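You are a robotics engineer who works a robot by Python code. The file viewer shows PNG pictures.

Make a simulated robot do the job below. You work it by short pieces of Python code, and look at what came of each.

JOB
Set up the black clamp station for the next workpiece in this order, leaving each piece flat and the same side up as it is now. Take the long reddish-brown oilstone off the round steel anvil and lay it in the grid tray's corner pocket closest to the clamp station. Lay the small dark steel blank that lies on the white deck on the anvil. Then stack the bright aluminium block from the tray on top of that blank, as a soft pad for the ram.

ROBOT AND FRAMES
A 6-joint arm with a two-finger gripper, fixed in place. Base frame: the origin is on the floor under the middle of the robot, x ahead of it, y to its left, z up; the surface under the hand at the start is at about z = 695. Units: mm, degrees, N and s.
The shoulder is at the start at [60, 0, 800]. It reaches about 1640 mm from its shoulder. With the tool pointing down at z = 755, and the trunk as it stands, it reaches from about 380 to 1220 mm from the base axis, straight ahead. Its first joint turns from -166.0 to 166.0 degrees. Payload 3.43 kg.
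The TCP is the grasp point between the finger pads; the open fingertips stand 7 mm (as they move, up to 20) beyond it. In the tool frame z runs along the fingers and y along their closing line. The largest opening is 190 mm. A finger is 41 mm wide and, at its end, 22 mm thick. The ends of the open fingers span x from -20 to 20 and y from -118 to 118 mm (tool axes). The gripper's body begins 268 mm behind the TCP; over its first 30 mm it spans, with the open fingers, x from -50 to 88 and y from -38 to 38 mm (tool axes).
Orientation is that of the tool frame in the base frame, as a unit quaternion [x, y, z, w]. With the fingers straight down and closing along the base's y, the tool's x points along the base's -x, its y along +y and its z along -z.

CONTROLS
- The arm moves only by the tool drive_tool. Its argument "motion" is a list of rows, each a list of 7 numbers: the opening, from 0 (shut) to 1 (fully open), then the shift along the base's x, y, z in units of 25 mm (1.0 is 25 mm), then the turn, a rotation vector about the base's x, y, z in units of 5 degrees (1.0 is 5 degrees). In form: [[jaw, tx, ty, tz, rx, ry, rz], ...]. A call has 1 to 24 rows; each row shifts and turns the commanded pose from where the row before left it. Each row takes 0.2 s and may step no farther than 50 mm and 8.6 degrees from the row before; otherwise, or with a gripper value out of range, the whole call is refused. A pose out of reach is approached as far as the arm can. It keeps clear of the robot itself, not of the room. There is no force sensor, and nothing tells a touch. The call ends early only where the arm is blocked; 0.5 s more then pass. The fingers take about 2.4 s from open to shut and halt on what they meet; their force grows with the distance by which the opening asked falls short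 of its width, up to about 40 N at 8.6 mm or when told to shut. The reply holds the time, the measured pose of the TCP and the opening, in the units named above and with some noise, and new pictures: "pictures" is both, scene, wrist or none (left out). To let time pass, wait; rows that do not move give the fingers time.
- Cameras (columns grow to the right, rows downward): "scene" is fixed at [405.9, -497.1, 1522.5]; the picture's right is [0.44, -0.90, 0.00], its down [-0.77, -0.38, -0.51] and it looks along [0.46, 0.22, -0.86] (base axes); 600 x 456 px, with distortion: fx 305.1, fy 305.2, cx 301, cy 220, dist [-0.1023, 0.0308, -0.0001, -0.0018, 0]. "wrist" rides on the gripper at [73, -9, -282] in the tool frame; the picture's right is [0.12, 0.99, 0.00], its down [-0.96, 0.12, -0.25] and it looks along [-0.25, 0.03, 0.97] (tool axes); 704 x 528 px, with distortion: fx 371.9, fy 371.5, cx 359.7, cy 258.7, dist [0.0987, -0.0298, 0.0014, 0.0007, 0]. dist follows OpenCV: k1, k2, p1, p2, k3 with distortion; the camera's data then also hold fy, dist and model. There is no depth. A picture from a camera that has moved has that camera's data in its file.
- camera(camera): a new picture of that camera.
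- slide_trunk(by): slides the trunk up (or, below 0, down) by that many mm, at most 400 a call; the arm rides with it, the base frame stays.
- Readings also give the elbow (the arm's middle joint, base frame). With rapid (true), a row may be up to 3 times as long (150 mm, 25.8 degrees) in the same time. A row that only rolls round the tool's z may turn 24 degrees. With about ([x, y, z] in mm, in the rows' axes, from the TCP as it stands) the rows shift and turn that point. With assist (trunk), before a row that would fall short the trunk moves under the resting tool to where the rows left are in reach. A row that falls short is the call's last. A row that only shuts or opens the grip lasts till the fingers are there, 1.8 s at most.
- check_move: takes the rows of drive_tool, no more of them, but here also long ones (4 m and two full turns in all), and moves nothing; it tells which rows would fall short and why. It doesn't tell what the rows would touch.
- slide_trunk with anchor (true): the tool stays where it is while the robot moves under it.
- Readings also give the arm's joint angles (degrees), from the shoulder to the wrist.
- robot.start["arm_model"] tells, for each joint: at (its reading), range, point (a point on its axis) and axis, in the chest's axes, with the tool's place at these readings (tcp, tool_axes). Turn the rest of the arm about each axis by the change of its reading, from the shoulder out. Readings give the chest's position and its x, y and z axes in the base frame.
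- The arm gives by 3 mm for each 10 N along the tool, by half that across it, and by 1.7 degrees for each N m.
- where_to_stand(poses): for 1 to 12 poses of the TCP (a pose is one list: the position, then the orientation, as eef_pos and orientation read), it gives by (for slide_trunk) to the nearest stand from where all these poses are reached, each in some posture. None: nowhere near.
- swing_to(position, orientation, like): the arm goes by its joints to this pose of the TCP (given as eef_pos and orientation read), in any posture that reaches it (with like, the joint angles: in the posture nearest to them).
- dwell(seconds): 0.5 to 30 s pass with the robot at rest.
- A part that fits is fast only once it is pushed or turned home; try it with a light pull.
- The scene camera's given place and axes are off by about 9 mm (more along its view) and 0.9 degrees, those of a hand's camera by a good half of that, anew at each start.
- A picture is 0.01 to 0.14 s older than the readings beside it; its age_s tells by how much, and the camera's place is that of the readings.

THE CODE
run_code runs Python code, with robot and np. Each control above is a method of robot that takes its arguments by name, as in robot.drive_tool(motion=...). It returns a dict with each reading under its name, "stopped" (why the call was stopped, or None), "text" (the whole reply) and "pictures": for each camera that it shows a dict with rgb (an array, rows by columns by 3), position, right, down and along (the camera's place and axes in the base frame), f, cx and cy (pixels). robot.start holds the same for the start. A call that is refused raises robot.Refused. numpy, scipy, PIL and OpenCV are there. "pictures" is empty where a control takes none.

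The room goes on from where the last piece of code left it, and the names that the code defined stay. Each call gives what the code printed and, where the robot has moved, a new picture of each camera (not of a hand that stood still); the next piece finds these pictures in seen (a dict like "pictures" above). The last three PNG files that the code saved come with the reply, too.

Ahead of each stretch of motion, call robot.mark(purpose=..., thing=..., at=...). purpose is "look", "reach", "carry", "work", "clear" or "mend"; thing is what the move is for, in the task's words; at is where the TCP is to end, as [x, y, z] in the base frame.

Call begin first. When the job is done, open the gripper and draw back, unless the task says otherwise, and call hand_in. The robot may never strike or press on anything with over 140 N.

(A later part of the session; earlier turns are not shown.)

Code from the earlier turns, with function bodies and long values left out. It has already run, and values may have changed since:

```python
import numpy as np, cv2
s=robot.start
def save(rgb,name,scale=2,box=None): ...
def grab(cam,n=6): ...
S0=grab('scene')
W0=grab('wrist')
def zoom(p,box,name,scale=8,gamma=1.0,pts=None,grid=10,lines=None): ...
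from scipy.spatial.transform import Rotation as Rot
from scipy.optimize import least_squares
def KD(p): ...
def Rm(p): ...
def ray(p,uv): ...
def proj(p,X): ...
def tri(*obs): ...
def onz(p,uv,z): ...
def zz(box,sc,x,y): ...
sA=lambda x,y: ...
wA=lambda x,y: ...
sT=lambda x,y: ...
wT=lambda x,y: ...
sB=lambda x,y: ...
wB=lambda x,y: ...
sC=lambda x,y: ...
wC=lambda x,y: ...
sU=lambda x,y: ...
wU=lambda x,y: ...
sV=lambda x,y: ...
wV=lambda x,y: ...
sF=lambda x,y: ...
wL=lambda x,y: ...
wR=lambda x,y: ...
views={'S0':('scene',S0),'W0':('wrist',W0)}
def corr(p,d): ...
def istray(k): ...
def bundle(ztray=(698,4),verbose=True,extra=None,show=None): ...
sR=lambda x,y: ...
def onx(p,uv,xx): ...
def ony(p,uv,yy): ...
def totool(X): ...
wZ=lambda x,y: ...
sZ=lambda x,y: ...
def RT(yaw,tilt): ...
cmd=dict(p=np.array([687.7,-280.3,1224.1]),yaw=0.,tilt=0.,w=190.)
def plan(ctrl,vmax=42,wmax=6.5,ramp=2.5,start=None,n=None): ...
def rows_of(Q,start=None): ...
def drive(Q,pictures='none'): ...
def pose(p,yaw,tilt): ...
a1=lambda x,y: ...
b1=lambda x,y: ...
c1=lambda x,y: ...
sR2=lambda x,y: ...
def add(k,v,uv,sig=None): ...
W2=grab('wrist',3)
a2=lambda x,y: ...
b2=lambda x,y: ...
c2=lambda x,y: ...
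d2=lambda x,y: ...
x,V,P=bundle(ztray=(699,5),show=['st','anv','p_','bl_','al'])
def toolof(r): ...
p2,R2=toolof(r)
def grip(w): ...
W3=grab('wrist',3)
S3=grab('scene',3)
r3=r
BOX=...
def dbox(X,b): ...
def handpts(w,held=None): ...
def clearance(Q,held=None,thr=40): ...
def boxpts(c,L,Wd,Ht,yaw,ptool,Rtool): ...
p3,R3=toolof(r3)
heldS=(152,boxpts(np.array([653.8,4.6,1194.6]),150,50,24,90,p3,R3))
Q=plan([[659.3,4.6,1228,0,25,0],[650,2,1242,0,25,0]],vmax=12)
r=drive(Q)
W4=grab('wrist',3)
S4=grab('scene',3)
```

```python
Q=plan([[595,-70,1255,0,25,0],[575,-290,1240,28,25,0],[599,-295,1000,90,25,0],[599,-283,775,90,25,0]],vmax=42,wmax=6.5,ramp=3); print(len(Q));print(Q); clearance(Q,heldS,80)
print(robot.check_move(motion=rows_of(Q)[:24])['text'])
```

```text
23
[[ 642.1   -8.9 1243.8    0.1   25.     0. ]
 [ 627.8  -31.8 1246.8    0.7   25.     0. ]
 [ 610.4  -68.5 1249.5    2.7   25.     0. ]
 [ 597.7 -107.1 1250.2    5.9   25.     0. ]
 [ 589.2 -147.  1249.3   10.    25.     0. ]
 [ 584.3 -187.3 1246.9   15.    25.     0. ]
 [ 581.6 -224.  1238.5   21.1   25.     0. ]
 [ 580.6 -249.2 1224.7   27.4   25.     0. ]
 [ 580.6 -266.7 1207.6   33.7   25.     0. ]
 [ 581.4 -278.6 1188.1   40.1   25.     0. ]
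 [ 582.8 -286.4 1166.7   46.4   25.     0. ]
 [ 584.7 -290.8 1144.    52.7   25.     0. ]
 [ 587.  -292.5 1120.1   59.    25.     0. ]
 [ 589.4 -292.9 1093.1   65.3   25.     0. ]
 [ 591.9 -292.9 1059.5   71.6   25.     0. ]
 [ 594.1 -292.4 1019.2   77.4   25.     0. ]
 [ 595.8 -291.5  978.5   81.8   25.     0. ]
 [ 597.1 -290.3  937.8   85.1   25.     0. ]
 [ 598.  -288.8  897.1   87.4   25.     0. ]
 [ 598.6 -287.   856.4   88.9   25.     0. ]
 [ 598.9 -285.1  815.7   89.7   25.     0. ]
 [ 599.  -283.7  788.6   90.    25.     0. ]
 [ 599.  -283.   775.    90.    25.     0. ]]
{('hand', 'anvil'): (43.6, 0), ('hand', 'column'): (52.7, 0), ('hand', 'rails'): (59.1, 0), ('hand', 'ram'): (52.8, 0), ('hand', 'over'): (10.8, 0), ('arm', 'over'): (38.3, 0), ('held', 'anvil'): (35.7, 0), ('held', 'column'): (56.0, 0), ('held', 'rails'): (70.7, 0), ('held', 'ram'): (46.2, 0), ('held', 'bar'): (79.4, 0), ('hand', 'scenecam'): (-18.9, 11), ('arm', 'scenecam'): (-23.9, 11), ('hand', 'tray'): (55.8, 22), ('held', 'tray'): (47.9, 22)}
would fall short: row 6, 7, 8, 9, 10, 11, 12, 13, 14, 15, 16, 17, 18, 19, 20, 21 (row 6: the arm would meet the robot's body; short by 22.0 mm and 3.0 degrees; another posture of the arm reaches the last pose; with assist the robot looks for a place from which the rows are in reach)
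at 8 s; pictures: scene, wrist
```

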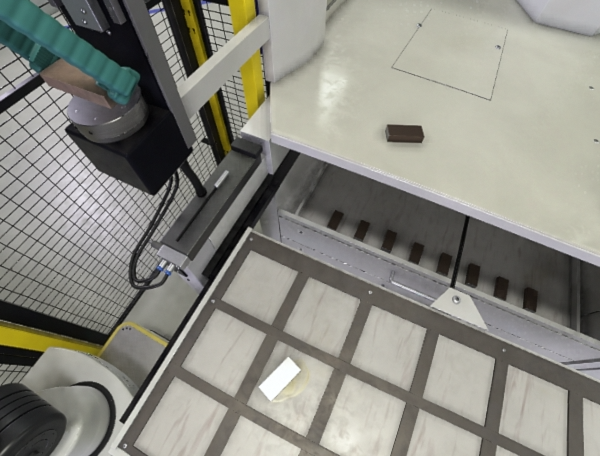

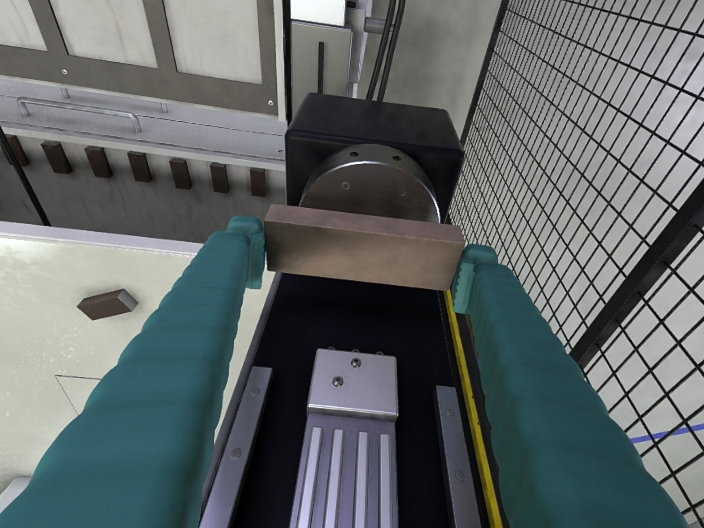

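```python
def chk(Q,start=None):
    t=robot.check_move(motion=rows_of(np.array(Q,float),start)[:24])['text']; return t
for Qs in [
 [[595,-70,1255,0,25,0],[584,-224,1238,0,25,0]],
 [[595,-70,1255,0,25,0],[584,-290,1238,0,25,0]],
 [[595,-70,1255,0,25,0],[584,-290,1238,0,25,0],[599,-290,775,0,25,0]],
 [[595,-70,1255,0,25,0],[620,-230,1238,0,25,0],[620,-260,950,0,25,0],[599,-283,775,90,25,0]],
 [[595,-70,1255,0,25,0],[660,-250,1238,0,25,0],[680,-290,1000,45,25,0],[599,-283,775,90,25,0]],
 [[595,-70,1255,0,25,0],[520,-100,1238,0,25,0],[520,-230,950,0,25,0],[599,-283,775,90,25,0]],
 [[595,-70,1255,0,25,0],[540,-200,1200,0,25,0],[560,-270,950,0,25,0],[599,-283,775,45,25,0]],
 ]: print(Qs[1:],chk(Qs))
```

```text
[[584, -224, 1238, 0, 25, 0]] would fall short: row 2 (row 2: the arm would meet the robot's body; short by 24.0 mm and 0.0 degrees; no clear posture reaches the last pose from here; it does with the tool turned by [-14.0, 0.0, -6.0] degrees about the base axes; with assist the robot looks for a place from which the rows are in reach)
[[584, -290, 1238, 0, 25, 0]] would fall short: row 2 (row 2: the arm would meet the robot's body; short by 88.0 mm and 0.0 degrees; the last pose is in reach with the trunk moved by -150.0 mm; with assist the robot looks for a place from which the rows are in reach)
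[[584, -290, 1238, 0, 25, 0], [599, -290, 775, 0, 25, 0]] would fall short: row 2, 3 (row 2: the arm would meet the robot's body; short by 88.0 mm and 0.0 degrees; another posture of the arm reaches the last pose; with assist the robot looks for a place from which the rows are in reach)
[[620, -230, 1238, 0, 25, 0], [620, -260, 950, 0, 25, 0], [599, -283, 775, 90, 25, 0]] would fall short: row 2, 3, 4 (row 2: the arm would meet the robot's body; short by 10.0 mm and 0.0 degrees; another posture of the arm reaches the last pose; with assist the robot looks for a place from which the rows are in reach)
[[660, -250, 1238, 0, 25, 0], [680, -290, 1000, 45, 25, 0], [599, -283, 775, 90, 25, 0]] would fall short: row 3, 4 (row 3: the arm would meet the robot's body; short by 243.0 mm and 46.0 degrees; another posture of the arm reaches the last pose; with assist the robot looks for a place from which the rows are in reach)
[[520, -100, 1238, 0, 25, 0], [520, -230, 950, 0, 25, 0], [599, -283, 775, 90, 25, 0]] would fall short: row 3, 4 (row 3: the arm would meet the robot's body; short by 192.0 mm and 0.0 degrees; another posture of the arm reaches the last pose; with assist the robot looks for a place from which the rows are in reach)
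[[540, -200, 1200, 0, 25, 0], [560, -270, 950, 0, 25, 0], [599, -283, 775, 45, 25, 0]] would fall short: row 2, 3, 4 (row 2: the arm would meet the robot's body; short by 25.0 mm and 0.0 degrees; another posture of the arm reaches the last pose; with assist the robot looks for a place from which the rows are in reach)
at 8 s; pictures: scene, wrist
```

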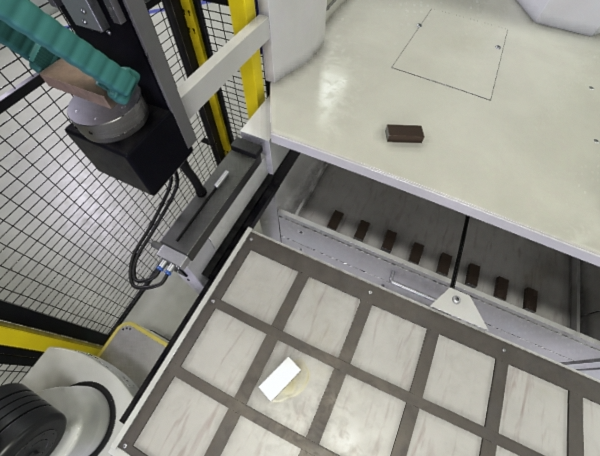

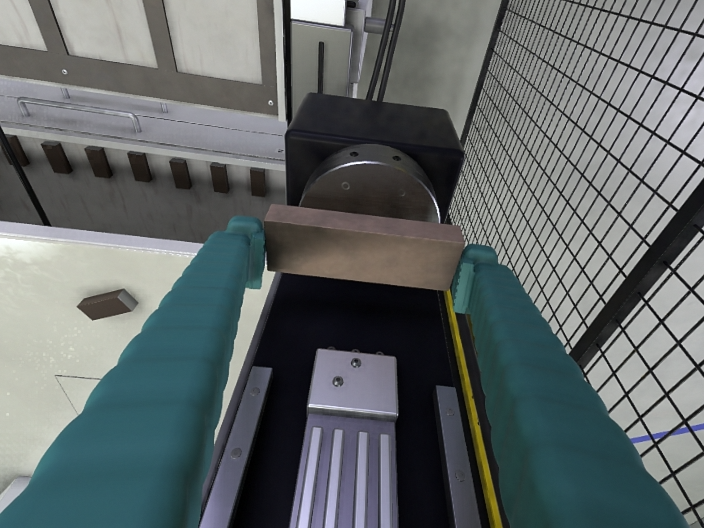

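```python
import re
def ik(rw,zw,dz=0):
    rr=rw-60; z_=zw-800-dz; D=np.hypot(rr,z_)
    a=np.arctan2(z_,rr)+np.arccos(np.clip((709**2+D**2-520**2)/(2*709*D),-1,1)); return np.array([60+709*np.cos(a),800+dz+709*np.sin(a)])
def probe(rw,zw,step=4,a0=16):
    Qs=[[rw,0,zw-415,0,0,0]]+[[rw*np.cos(np.radians(a)),-rw*np.sin(np.radians(a)),zw-415,-a,0,0] for a in np.arange(a0,a0+step*18,step)]
    try: t=chk(Qs)
    except robot.Refused as e: return str(e)
    m=re.search(r'\(row (\d+): ([^;]*);',t)
    if not m: return 'free'
    i=int(m.group(1)); return (i, a0+step*(i-2), m.group(2)[-14:])
for zw in (1700,1600,1500,1400,1300,1200,1100,1000):
    print(zw,[(rw,ik(rw,zw).round().tolist(),probe(rw,zw)) for rw in (450,600,750,900,1050)])
```

```text
1700 [(450, [-31.0, 1503.0], (5, 28, "e robot's body")), (600, [117.0, 1507.0], 'free'), (750, [282.0, 1473.0], 'free'), (900, [544.0, 1318.0], (1, 12, ' the shoulder)')), (1050, [585.0, 1277.0], (1, 12, ' the shoulder)'))]
1600 [(450, [-60.0, 1499.0], (5, 28, "e robot's body")), (600, [88.0, 1508.0], 'free'), (750, [243.0, 1485.0], 'free'), (900, [414.0, 1414.0], 'free'), (1050, [611.0, 1246.0], (1, 12, ' the shoulder)'))]
1500 [(450, [-70.0, 1497.0], (5, 28, "e robot's body")), (600, [80.0, 1509.0], 'free'), (750, [230.0, 1488.0], 'free'), (900, [385.0, 1430.0], 'free'), (1050, [576.0, 1286.0], (10, 48, ' the shoulder)'))]
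1400 [(450, [-61.0, 1499.0], (5, 28, "e robot's body")), (600, [91.0, 1508.0], 'free'), (750, [237.0, 1486.0], 'free'), (900, [381.0, 1432.0], 'free'), (1050, [535.0, 1326.0], 'free')]
1300 [(450, [-29.0, 1503.0], (5, 28, "e robot's body")), (600, [123.0, 1506.0], 'free'), (750, [262.0, 1480.0], 'free'), (900, [395.0, 1425.0], 'free'), (1050, [531.0, 1330.0], 'free')]
1200 [(450, [31.0, 1508.0], (5, 28, "e robot's body")), (600, [175.0, 1500.0], 'free'), (750, [303.0, 1466.0], 'free'), (900, [424.0, 1409.0], 'free'), (1050, [544.0, 1318.0], 'free')]
1100 [(450, [125.0, 1506.0], 'free'), (600, [249.0, 1483.0], 'free'), (750, [359.0, 1443.0], 'free'), (900, [464.0, 1383.0], 'free'), (1050, [568.0, 1295.0], 'free')]
1000 [(450, [254.0, 1482.0], (1, 12, ' the shoulder)')), (600, [341.0, 1451.0], 'free'), (750, [426.0, 1407.0], 'free'), (900, [512.0, 1346.0], 'free'), (1050, [600.0, 1260.0], 'free')]
at 8 s; pictures: scene, wrist
```

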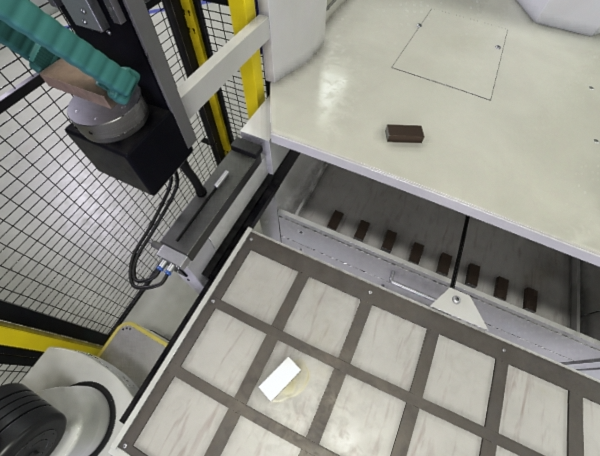

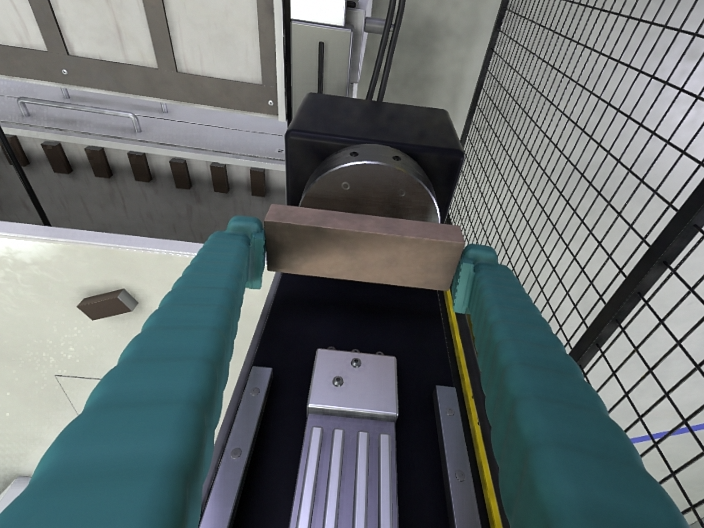

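```python
def j2(r_,zw):
    z_=zw-800; D=np.hypot(r_,z_)
    return 90-np.degrees(np.arctan2(z_,r_)+np.arccos(np.clip((709**2+D**2-520**2)/(2*709*D),-1,1)))
def probe(r_,zw,step=3,a0=15):
    Qs=[[60+r_,0,zw-415,0,0,0]]+[[60+r_*np.cos(np.radians(a)),-r_*np.sin(np.radians(a)),zw-415,-a,0,0] for a in np.arange(a0,a0+step*20,step)]
    t=chk(Qs); m=re.search(r'\(row (\d+): ([^;]*);',t)
    if not m: return 'free'
    i=int(m.group(1)); return (a0+step*(i-2), m.group(2)[-14:])
for zw in (1600,1400,1200,1100):
    print(zw,[(r_,round(j2(r_,zw),1),probe(r_,zw)) for r_ in (380,410,440,470,500,530)])
def jinfo(Q):
    out=[]
    for q in Q:
        w=q[:3]+RT(q[3],q[4]).apply([0,0,-415]); out.append((round(-np.degrees(np.arctan2(w[1],w[0]-60))),round(j2(np.hypot(w[0]-60,w[1]),w[2]),1)))
    return out
Q=plan([[640,-90,1255,2,25,0],[650,-270,1245,45,25,0],[610,-290,1020,90,25,0],[599,-283,775,90,25,0]],vmax=42,wmax=6.5,ramp=3); print(len(Q)); print(jinfo(Q)); clearance(Q,heldS,80); print(chk(Q))
```

```text
1600 [(380, np.float64(-10.5), (33, "e robot's body")), (410, np.float64(-8.2), (33, "e robot's body")), (440, np.float64(-5.8), (33, "e robot's body")), (470, np.float64(-3.4), (33, "e robot's body")), (500, np.float64(-1.0), (39, "e robot's body")), (530, np.float64(1.5), 'free')]
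1400 [(380, np.float64(-10.6), (33, "e robot's body")), (410, np.float64(-8.1), (33, "e robot's body")), (440, np.float64(-5.6), (33, "e robot's body")), (470, np.float64(-3.1), (33, "e robot's body")), (500, np.float64(-0.7), 'free'), (530, np.float64(1.7), 'free')]
1200 [(380, np.float64(-3.2), (33, "e robot's body")), (410, np.float64(-0.7), 'free'), (440, np.float64(1.7), 'free'), (470, np.float64(4.1), 'free'), (500, np.float64(6.4), 'free'), (530, np.float64(8.6), 'free')]
1100 [(380, np.float64(4.5), 'free'), (410, np.float64(6.7), 'free'), (440, np.float64(8.8), 'free'), (470, np.float64(10.8), 'free'), (500, np.float64(12.8), 'free'), (530, np.float64(14.8), 'free')]
23
[(2, np.float64(-7.6)), (6, np.float64(-7.5)), (13, np.float64(-6.9)), (20, np.float64(-5.4)), (26, np.float64(-3.4)), (31, np.float64(-1.1)), (34, np.float64(1.3)), (37, np.float64(3.5)), (38, np.float64(5.7)), (40, np.float64(7.6)), (41, np.float64(9.3)), (41, np.float64(10.8)), (41, np.float64(12.2)), (41, np.float64(13.4)), (41, np.float64(14.5)), (41, np.float64(15.6)), (41, np.float64(16.6)), (41, np.float64(17.7)), (40, np.float64(18.9)), (40, np.float64(20.3)), (40, np.float64(21.8)), (40, np.float64(22.9)), (40, np.float64(23.5))]
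{('hand', 'anvil'): (43.6, 0), ('hand', 'column'): (45.9, 0), ('hand', 'rails'): (53.7, 0), ('hand', 'ram'): (39.9, 1), ('hand', 'over'): (4.1, 0), ('arm', 'over'): (31.7, 0), ('held', 'anvil'): (35.7, 0), ('held', 'column'): (49.2, 0), ('held', 'rails'): (65.1, 2), ('held', 'ram'): (41.7, 0), ('held', 'bar'): (73.4, 0), ('hand', 'scenecam'): (41.6, 10), ('arm', 'scenecam'): (20.7, 11), ('hand', 'tray'): (55.8, 22), ('held', 'tray'): (47.9, 22)}
every row is in reach
at 8 s; pictures: scene, wrist
```

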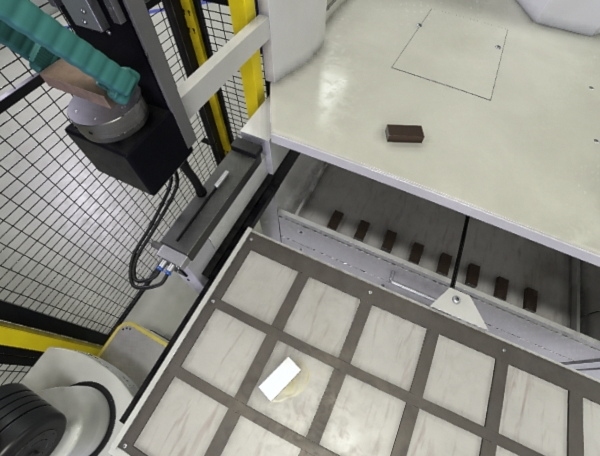

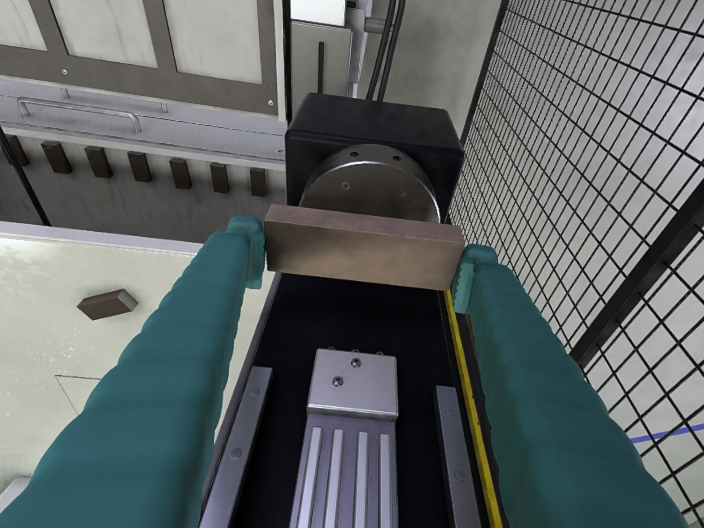

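```python
Q=plan([[638,-85,1255,4,25,0],[668,-262,1245,50,25,0],[618,-285,1020,90,25,0],[599,-283,770,90,25,0]],vmax=42,wmax=6.5,ramp=3); print(len(Q)); print([(a,float(b)) for a,b in jinfo(Q)]); clearance(Q,heldS,80); t=chk(Q); print(t)
if t.startswith('every') and len(Q)<=24:
    r=drive(Q); r5=r
    W5=grab('wrist',3); S5=grab('scene',3)
    zoom(W5,(200,100,520,400),'a.png',4.2,1,grid=20)
    zoom(S5,(190,200,400,400),'b.png',5,1)
```

```text
23
[(2, -7.6), (6, -7.5), (14, -6.7), (21, -4.9), (26, -2.8), (30, -0.4), (33, 2.1), (35, 4.6), (37, 6.8), (38, 8.9), (39, 10.6), (40, 12.1), (40, 13.3), (40, 14.4), (40, 15.2), (40, 16.1), (40, 17.0), (40, 18.1), (40, 19.2), (40, 20.5), (40, 22.0), (40, 23.1), (40, 23.7)]
{('hand', 'anvil'): (43.7, 0), ('hand', 'column'): (45.8, 0), ('hand', 'rails'): (54.3, 0), ('hand', 'ram'): (41.0, 1), ('hand', 'over'): (4.1, 0), ('arm', 'over'): (32.0, 0), ('held', 'anvil'): (35.8, 0), ('held', 'column'): (49.1, 0), ('held', 'rails'): (64.6, 2), ('held', 'ram'): (41.9, 0), ('held', 'bar'): (73.3, 0), ('hand', 'scenecam'): (63.2, 10), ('arm', 'scenecam'): (31.9, 13), ('hand', 'tray'): (50.8, 22), ('held', 'tray'): (42.9, 22)}
every row is in reach
t 13.2 pos [599.6, -281.6, 771.2] err [0.6 1.4 1.2] rot err [-0.09, -0.13, 0.22] w 151.8 J [40.2, 20.2, 0.0, 110.8, 20.4, 67.0, -141.4] elbow [280.7, -189.1, 1447.0] trunk [-175.0, 65.0] stopped None
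at 13 s; pictures: scene, wrist, a.png, b.png
```

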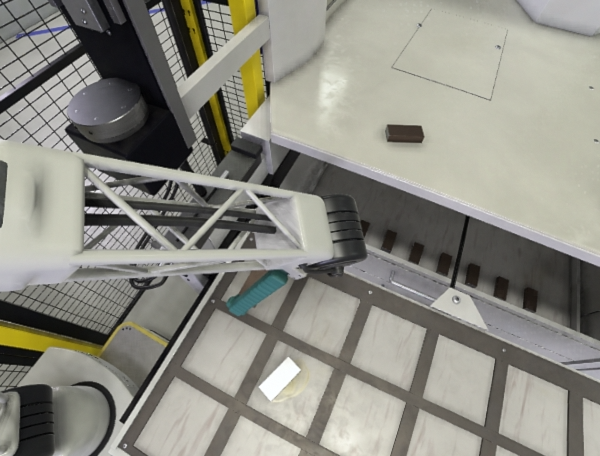

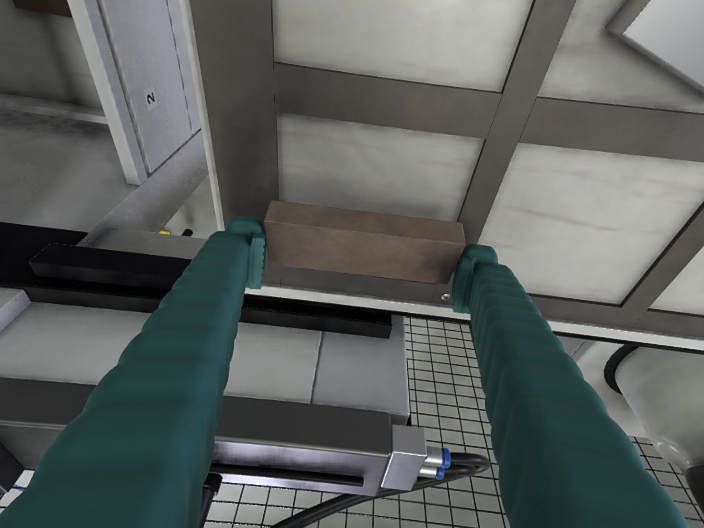

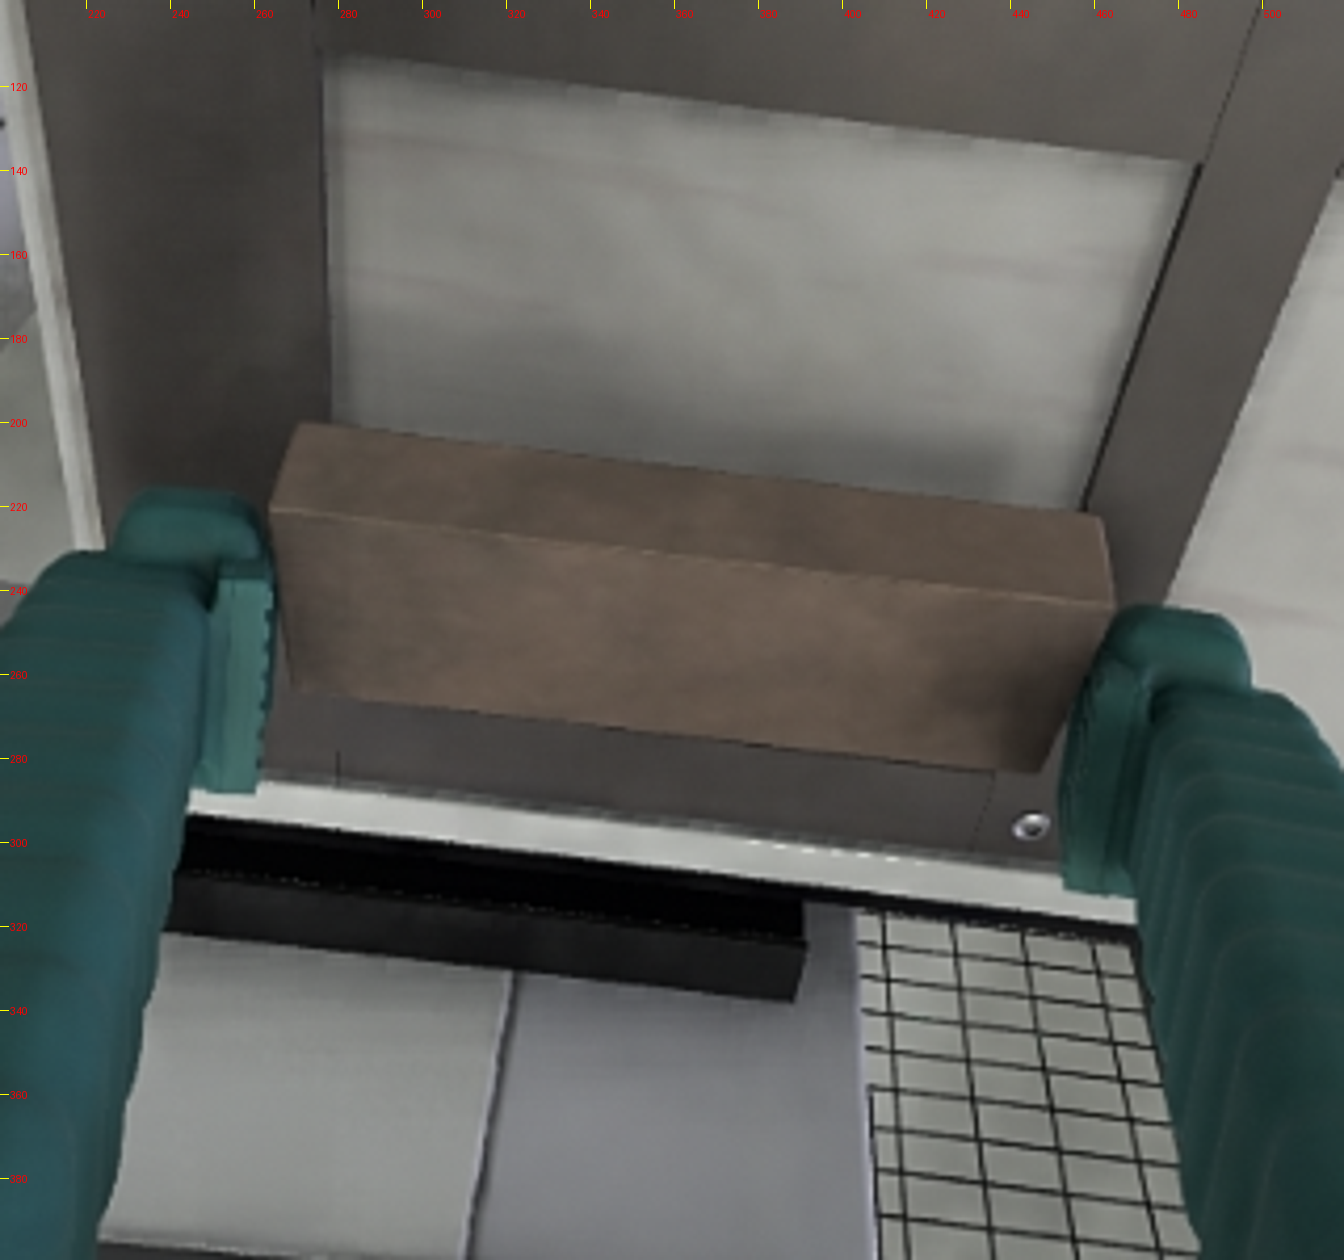

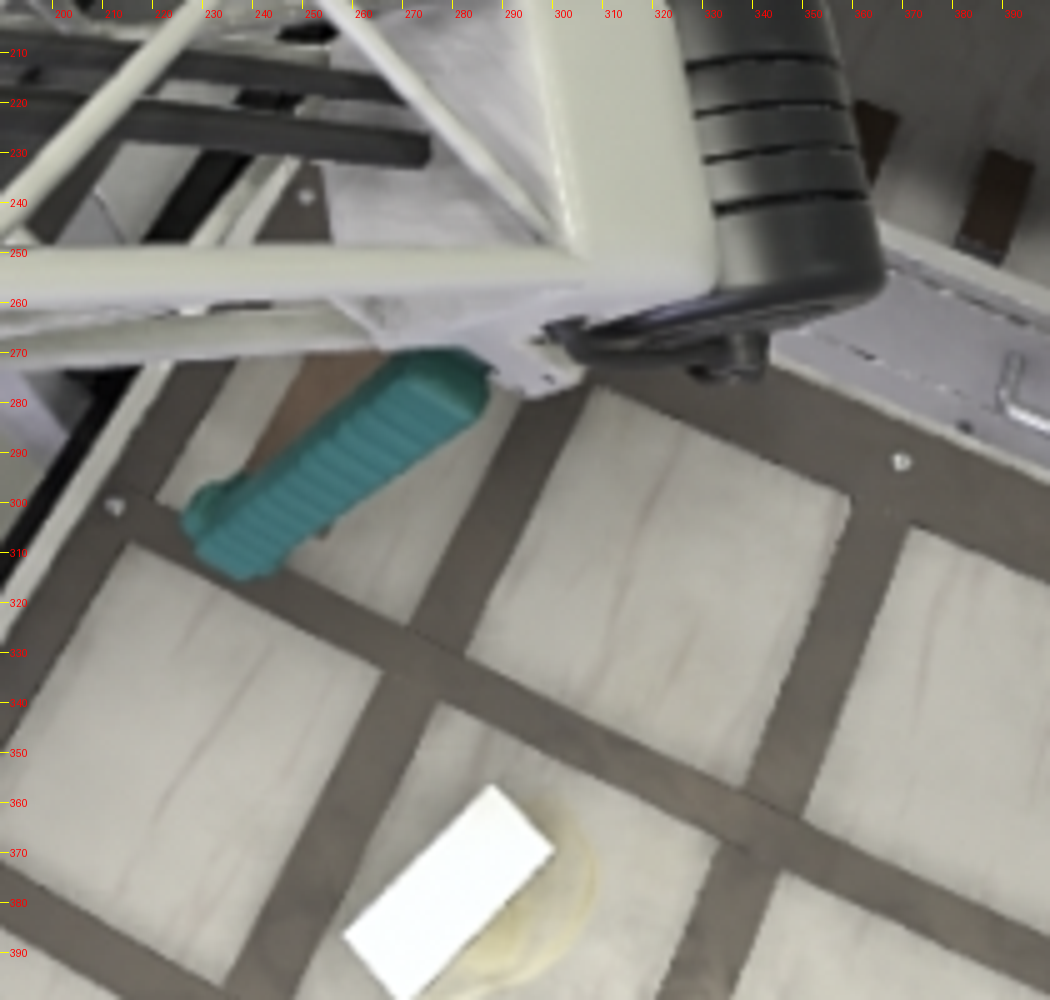

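```python
zoom(W5,(255,190,475,300),'a.png',6.5,0.6,grid=10)
zoom(W5,(260,0,704,180),'b.png',3.3,0.8,grid=20)
zoom(W5,(590,0,704,110),'c.png',9,0.8,grid=10)
```

```text
at 13 s; pictures: a.png, b.png, c.png
```

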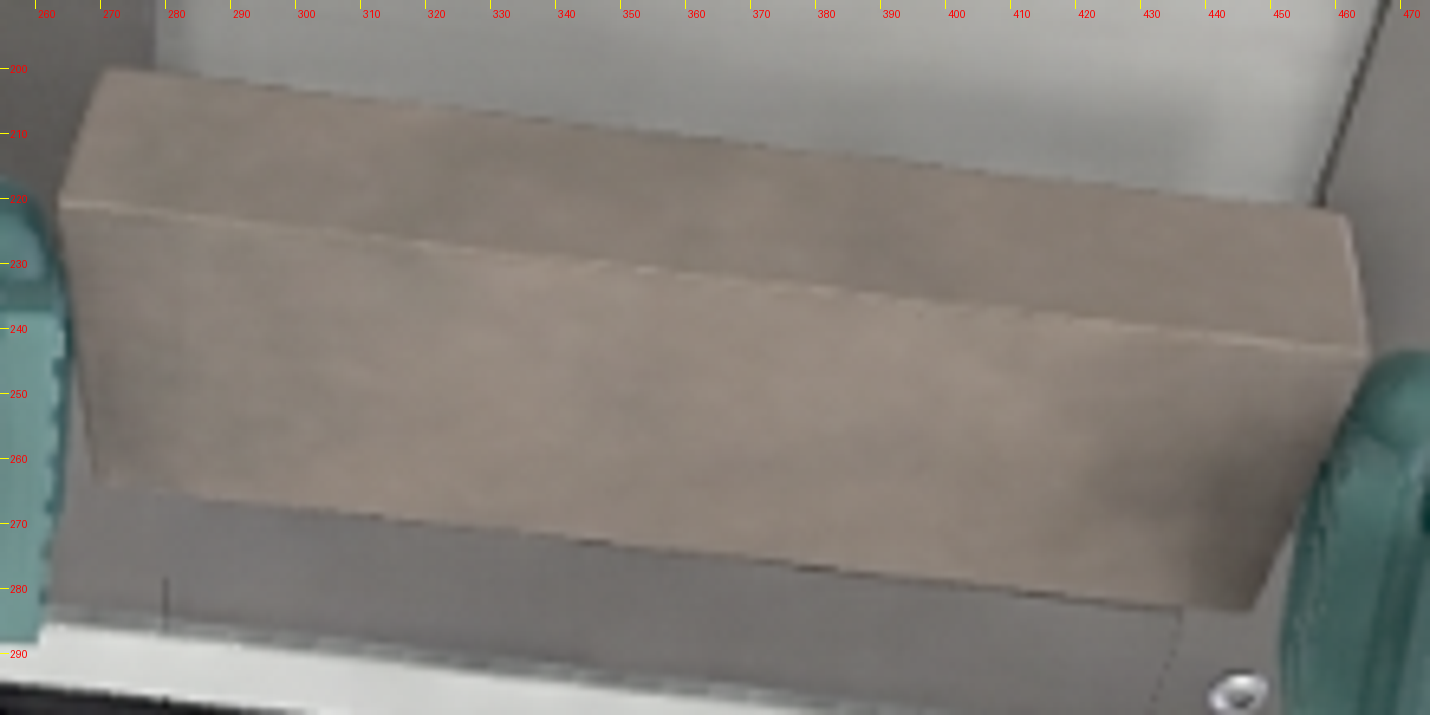

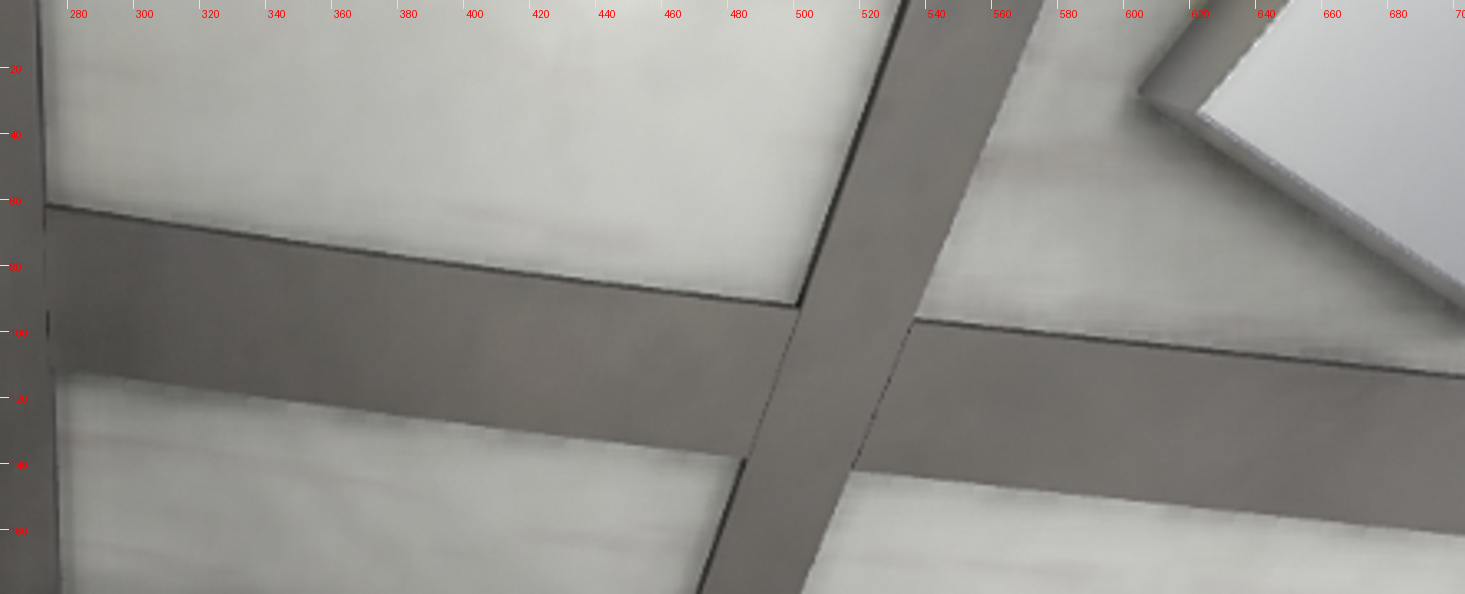

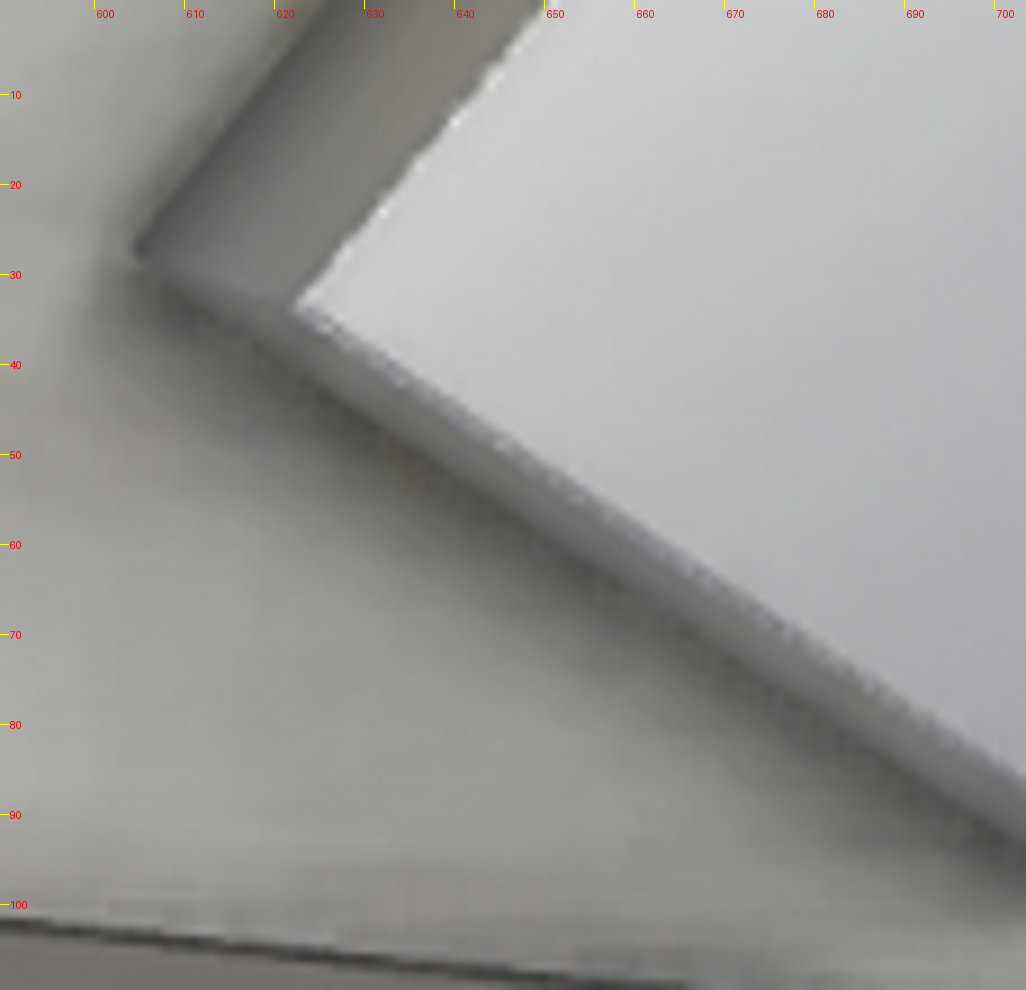

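```python
views['W5']=('wrist',W5)
a5=lambda x,y:zz((255,190),6.5,x,y); b5=lambda x,y:zz((260,0),3.3,x,y); c5=lambda x,y:zz((590,0),9,x,y)
for k,q in dict(q_a=(45,207),q_d=(799,308),u_a=(914,321),p_b=(50,369),p_c=(748,458),t_b=(851,470)).items(): add(k,'W5',b5(*q))
add('screw2','W5',a5(1238,694)); add('p_d','W5',a5(1183,611))
add('al1','W5',c5(292,305)); add('al1b','W5',c5(131,252)); add('al1b','W0',wC(494,930))
x,V,P=bundle(ztray=(699,5),show=['st_','anv','p_','bl_','al'])
Sc=V['S0']
def fitbox(cam,obs,dims,c0,yaw0,fixdims=True):
    # obs: {(sx,sy,sz):uv}; box axes: x length, y width, z height
    def f(v):
        R=Rot.from_rotvec(v[3:6],degrees=True)*Rot.from_euler('z',yaw0,degrees=True)
        X=np.array([v[:3]+R.apply(np.array(k)*dims/2) for k in obs]); return (proj(cam,X)-np.array(list(obs.values()))).ravel()
    so=least_squares(f,np.r_[c0,0,0,0]); print('box',so.x,'res',np.abs(so.fun).max().round(2),'sd',0.4*np.sqrt(np.diag(np.linalg.inv(so.jac.T@so.jac))))
    return so.x[:3],Rot.from_rotvec(so.x[3:6],degrees=True)*Rot.from_euler('z',yaw0,degrees=True)
dS=np.array([149.5,49.3,23.8])
c,Rb=fitbox(V['W2'],{(-1,1,1):a2(328,191),(-1,-1,1):a2(340,383),(-1,1,-1):a2(356,128),(1,1,1):a2(1089,278),(1,-1,1):a2(1029,460),(1,1,-1):a2(1073,213)},dS,[654,5,1194],90)
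c,Rb=fitbox(V['W5'],{(1,-1,1):a5(58,203),(1,1,1):a5(96,484),(1,-1,-1):a5(105,67),(-1,-1,1):a5(1370,358),(-1,1,1):a5(1252,610),(-1,-1,-1):a5(1345,213)},dS,[599,-289,758],0)
p5,R5=toolof(r5); print(R5.inv().apply(c-p5), R3.inv().apply(np.array([653.8,4.6,1194.6])-p3))
```

```text
cost 36.007719368271324 194
[2.41, 3.75, -5.06, -0.67, 0.83, 0.49, -0.17, -1.47, -1.74, 0.28, -0.08, -0.04, 700.07, 18.35, 87.05, -34.47]
[1.68, 2.02, 2.1, 0.14, 0.13, 0.13, 0.78, 1.18, 1.85, 0.1, 0.08, 0.12, 1.83, 0.56, 0.93, 2.59]
st_top_near [ 629.1  -69.8 1205.5] [0.9 0.6 1.7] [0.5, 0.9, 0.1, 0.6]
st_top_far [ 678.3  -69.9 1205.9] [0.9 0.6 1.7] [0.4, 0.0, 0.8, 0.4]
st_bot_near [ 629.   -69.7 1182.2] [0.8 0.6 1.7] [0.5, 0.2, 0.6, 0.3]
st_bot_far [ 678.3  -70.1 1182.5] [1.  1.5 2.5] [0.0, 0.0]
anv_hole [ 615.5  -19.  1181.4] [0.9 0.6 1.6] [0.4, 0.3, 0.4]
p_a [ 681.1 -211.7  700. ] [0.9 0.9 1.9] [0.2, 0.4, 0.4, 0.1]
p_b [ 680.6 -368.5  700.4] [0.8 0.9 1.9] [0.1, 0.6, 0.6, 0.6, 0.3]
p_c [ 514.7 -368.4  700. ] [0.9 1.  1.9] [0.6, 0.2, 0.4, 0.2]
p_d [ 515.4 -211.3  699.9] [0.9 1.  1.9] [0.2, 0.4, 0.6, 0.5]
bl_top_near [1058.5 -463.7  935.6] [2.  1.3 2.8] [0.3, 0.3, 0.1]
bl_top_far [1097.3 -445.5  936.4] [2.1 1.3 2.9] [0.1, 0.2, 0.2]
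bl_bot_near [1056.1 -462.9  913.1] [2.  1.3 2.9] [0.2, 0.1, 0.2]
bl_bot_far [1096.5 -444.8  912.6] [2.1 1.4 2.9] [0.3, 0.1, 0.1]
al1 [ 463.3 -444.9  718.5] [1.2 1.2 2.4] [0.2, 0.3, 0.1]
al2 [ 449.1 -486.1  718.3] [1.3 1.5 4.3] [0.2, 0.1]
al3 [ 355.6 -452.1  722.6] [1.5 1.5 4.1] [0.2, 0.1]
al4 [ 370.5 -411.2  719.6] [1.4 1.4 4.2] [0.0, 0.0]
st_top_nearL [ 629.6   79.1 1205.6] [1.3 0.8 1.9] [0.3, 0.3, 0.2]
st_top_farL [ 678.4   79.7 1205.8] [1.4 0.9 1.9] [0.3, 0.1, 0.3]
st_bot_nearL [ 628.8   79.3 1183.5] [1.3 0.8 2. ] [0.5, 0.5, 0.1]
anv_side [ 592.9  -14.9 1166.3] [1.1 0.8 1.9] [0.1, 0.2]
anv_hole2 [ 614.7   28.7 1182.7] [3.9 1.  6.4] [0.1, 0.1]
bl_top_near2 [1097.3 -553.1  936.6] [2.6 1.9 2.9] [0.1, 0.1]
bl_top_far2 [1137.8 -535.5  936.2] [2.8 2.  3. ] [0.0, 0.1]
bl_bot_near2 [1097.7 -553.3  912.6] [2.7 2.  3. ] [0.0, 0.1]
al1b [ 464.1 -444.9  696.1] [1.5 1.2 3.2] [0.1, 0.2]
box [ 654.7    4.8 1193.     0.7   -0.3    0.4] res 0.46 sd [0.3 0.2 0.4 0.5 0.5 0.3]
box [ 600.7 -291.3  753.   -10.5   -0.4    0.1] res 0.36 sd [0.1 0.3 0.4 0.5 0.4 0.3]
[16.4 -1.  12.5] [11.3 -0.4  8.9]
at 13 s; pictures: none, as the robot has not moved
```

```python
ct=R5.inv().apply(c-p5)
Rf=RT(90,35.3); tgt=np.array([598.0,-290,695.3+11.9])-Rf.apply(ct)-np.array([0.4,0.7,0.8]); print(tgt)
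Q=plan([[tgt[0],tgt[1],tgt[2]+14,90,35.3,0],[*tgt,90,35.3,0]],vmax=11,wmax=3.5,ramp=3); print(Q); print(chk(Q))
r=drive(Q); r6=r
W6=grab('wrist',3); S6=grab('scene',3)
zoom(W6,(235,150,495,320),'a.png',5.5,0.6,grid=10)
zoom(S6,(190,200,400,400),'b.png',5,1)
```

```text
[ 596.6 -284.5  726.1]
[[ 598.8 -283.1  767.2   90.    25.9    0. ]
 [ 598.3 -283.4  761.5   90.    27.8    0. ]
 [ 597.7 -283.8  752.7   90.    30.5    0. ]
 [ 597.2 -284.1  743.8   90.    32.8    0. ]
 [ 596.8 -284.4  734.9   90.    34.5    0. ]
 [ 596.6 -284.5  729.    90.    35.2    0. ]
 [ 596.6 -284.5  726.1   90.    35.3    0. ]]
every row is in reach
t 14.9 pos [596.6, -283.5, 726.2] err [0.  1.  0.1] rot err [-0.07, 0.15, 0.05] w 151.0 J [44.2, 27.2, 0.0, 109.8, 25.8, 71.2, -148.8] elbow [323.7, -257.5, 1408.5] trunk [-175.0, 65.0] stopped None
at 15 s; pictures: scene, wrist, a.png, b.png
```

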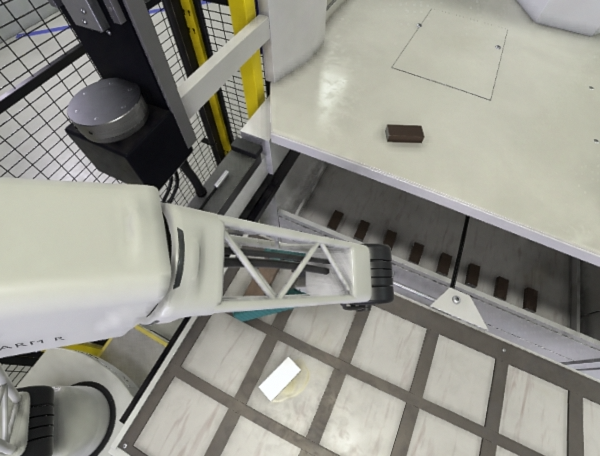

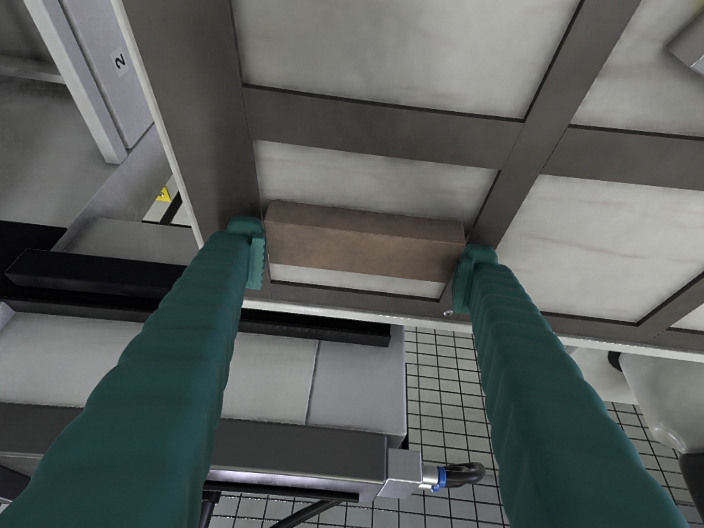

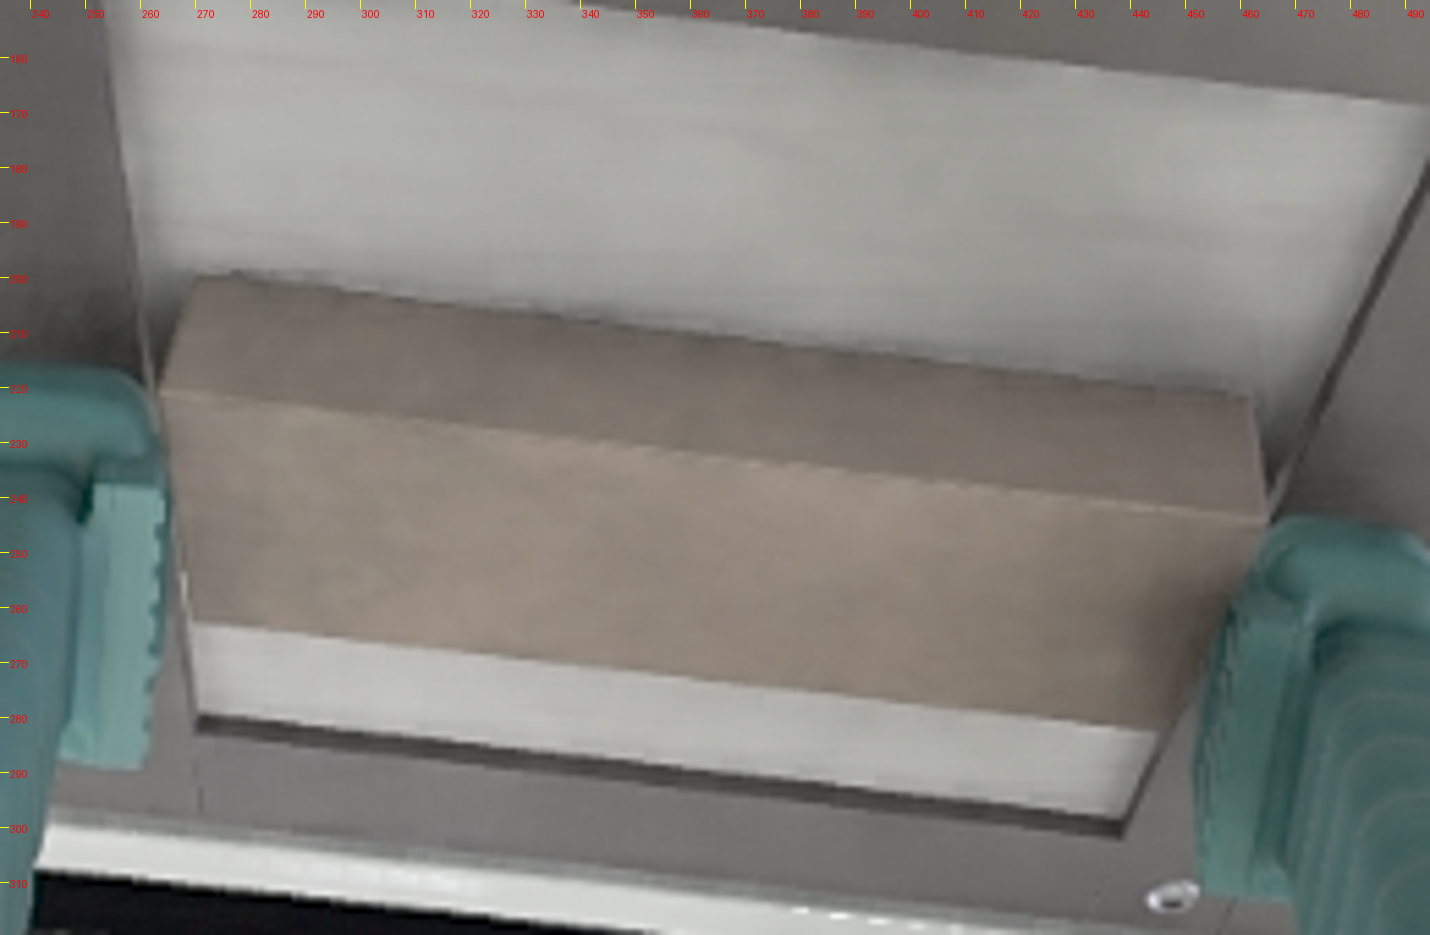

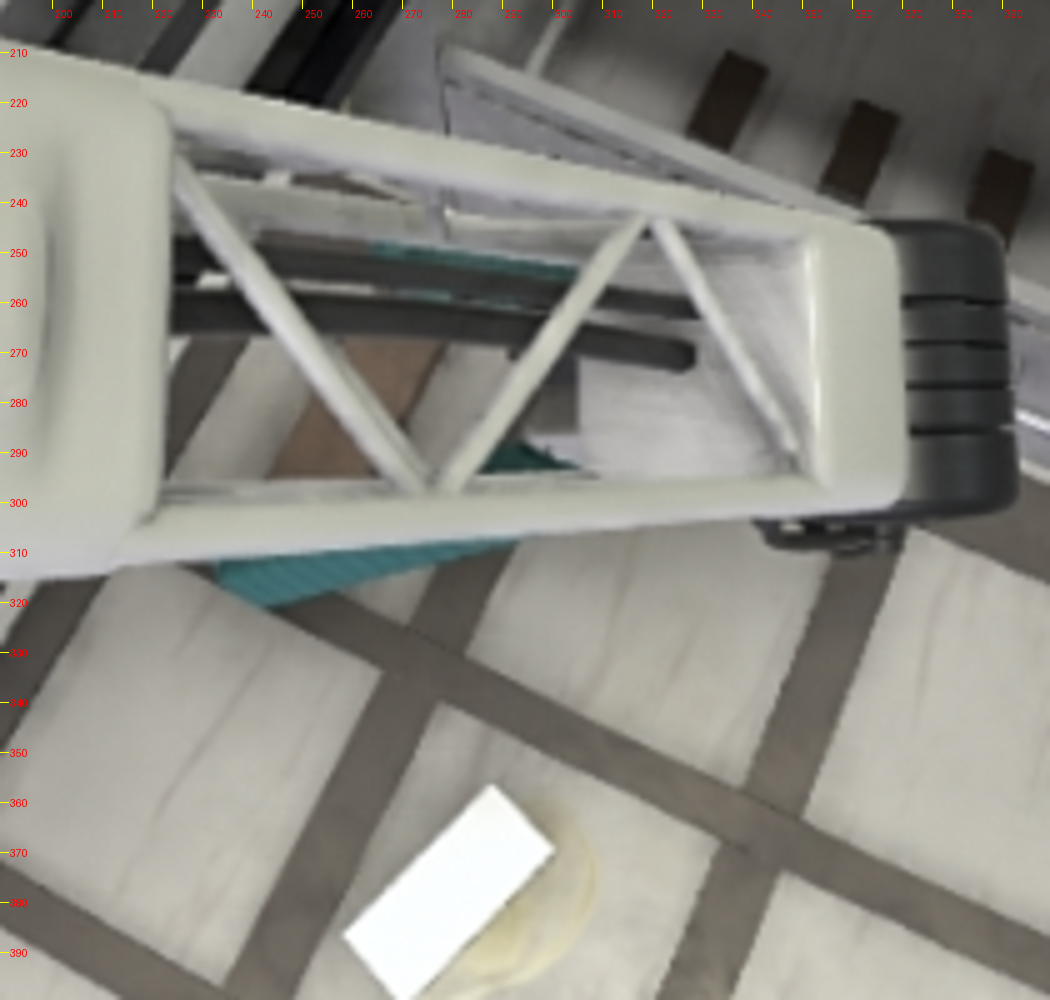

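```python
def cw(p): return corr(corr(p,x[6:12]),np.zeros(6))
a6=lambda x,y:zz((235,150),5.5,x,y)
C6=cw(W6)
c,Rb=fitbox(C6,{(1,-1,1):a6(160,391),(1,1,1):a6(193,621),(1,-1,-1):a6(199,277),(-1,-1,1):a6(1272,521),(-1,1,1):a6(1160,731),(-1,-1,-1):a6(1252,396)},dS,[599,-289,708],0)
print('bottom',c[2]-11.9)
for q in [(198,731),(1124,839),(200,714),(1122,820)]: print(ony(C6,a6(*q),-211.4))
```

```text
box [ 597.6 -289.7  707.5   -1.6   -0.8   -0.8] res 0.89 sd [0.1 0.4 0.4 0.4 0.4 0.4]
bottom 695.6257962494731
[ 680.4 -211.4  700.7]
[ 514.6 -211.4  701.5]
[ 680.9 -211.4  697. ]
[ 514.7 -211.4  697.4]
at 15 s; pictures: none, as the robot has not moved
```

```python
Sc=V['S0']
for q,xx in [((198,178),18.3),((203,290),18.3),((303,82),-18.3),((312,195),-18.3)]: print(totool(onx(Sc,sF(*q),687.9-xx)))
zoom(S0,(160,62,205,112),'a.png',20,0.7,grid=5)
zoom(S3,(35,50,80,100),'b.png',20,0.5,grid=5)
def w_tool(p,r):
    q=cw(p); pt,Rt=toolof(r); q=dict(q); q['position']=Rt.inv().apply(q['position']-pt)
    for k in('right','down','along'): q[k]=Rt.inv().apply(q[k])
    return q
WT=w_tool(W0,s); print(WT['position'])
for name,pts in dict(open=[wR(203,272),wR(92,767),wL(507,312),wL(492,828)],w152=[a2(1082,353),a2(1042,541),a2(312,252),a2(306,450)]).items():
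    print(name,[onx(WT,uv,xx) for uv,xx in zip(pts,(18.3,-18.3,18.3,-18.3))])
```

```text
[ 18.3  86.3 -34.9]
[18.3 96.9 -3.9]
[-18.3  87.1 -34. ]
[-18.3  94.5  -3.9]
[  74.4   -9.4 -283.9]
open [array([ 18.3,  86. , -37.4]), array([-18.3,  85.8, -36.6]), array([ 18.3, -87.9, -32.9]), array([-18.3, -87.2, -34. ])]
w152 [array([ 18.3,  69.9, -33.2]), array([-18.3,  68.9, -33.9]), array([ 18.3, -72.7, -23.3]), array([-18.3, -70.2, -29.6])]
at 15 s; pictures: a.png, b.png
```

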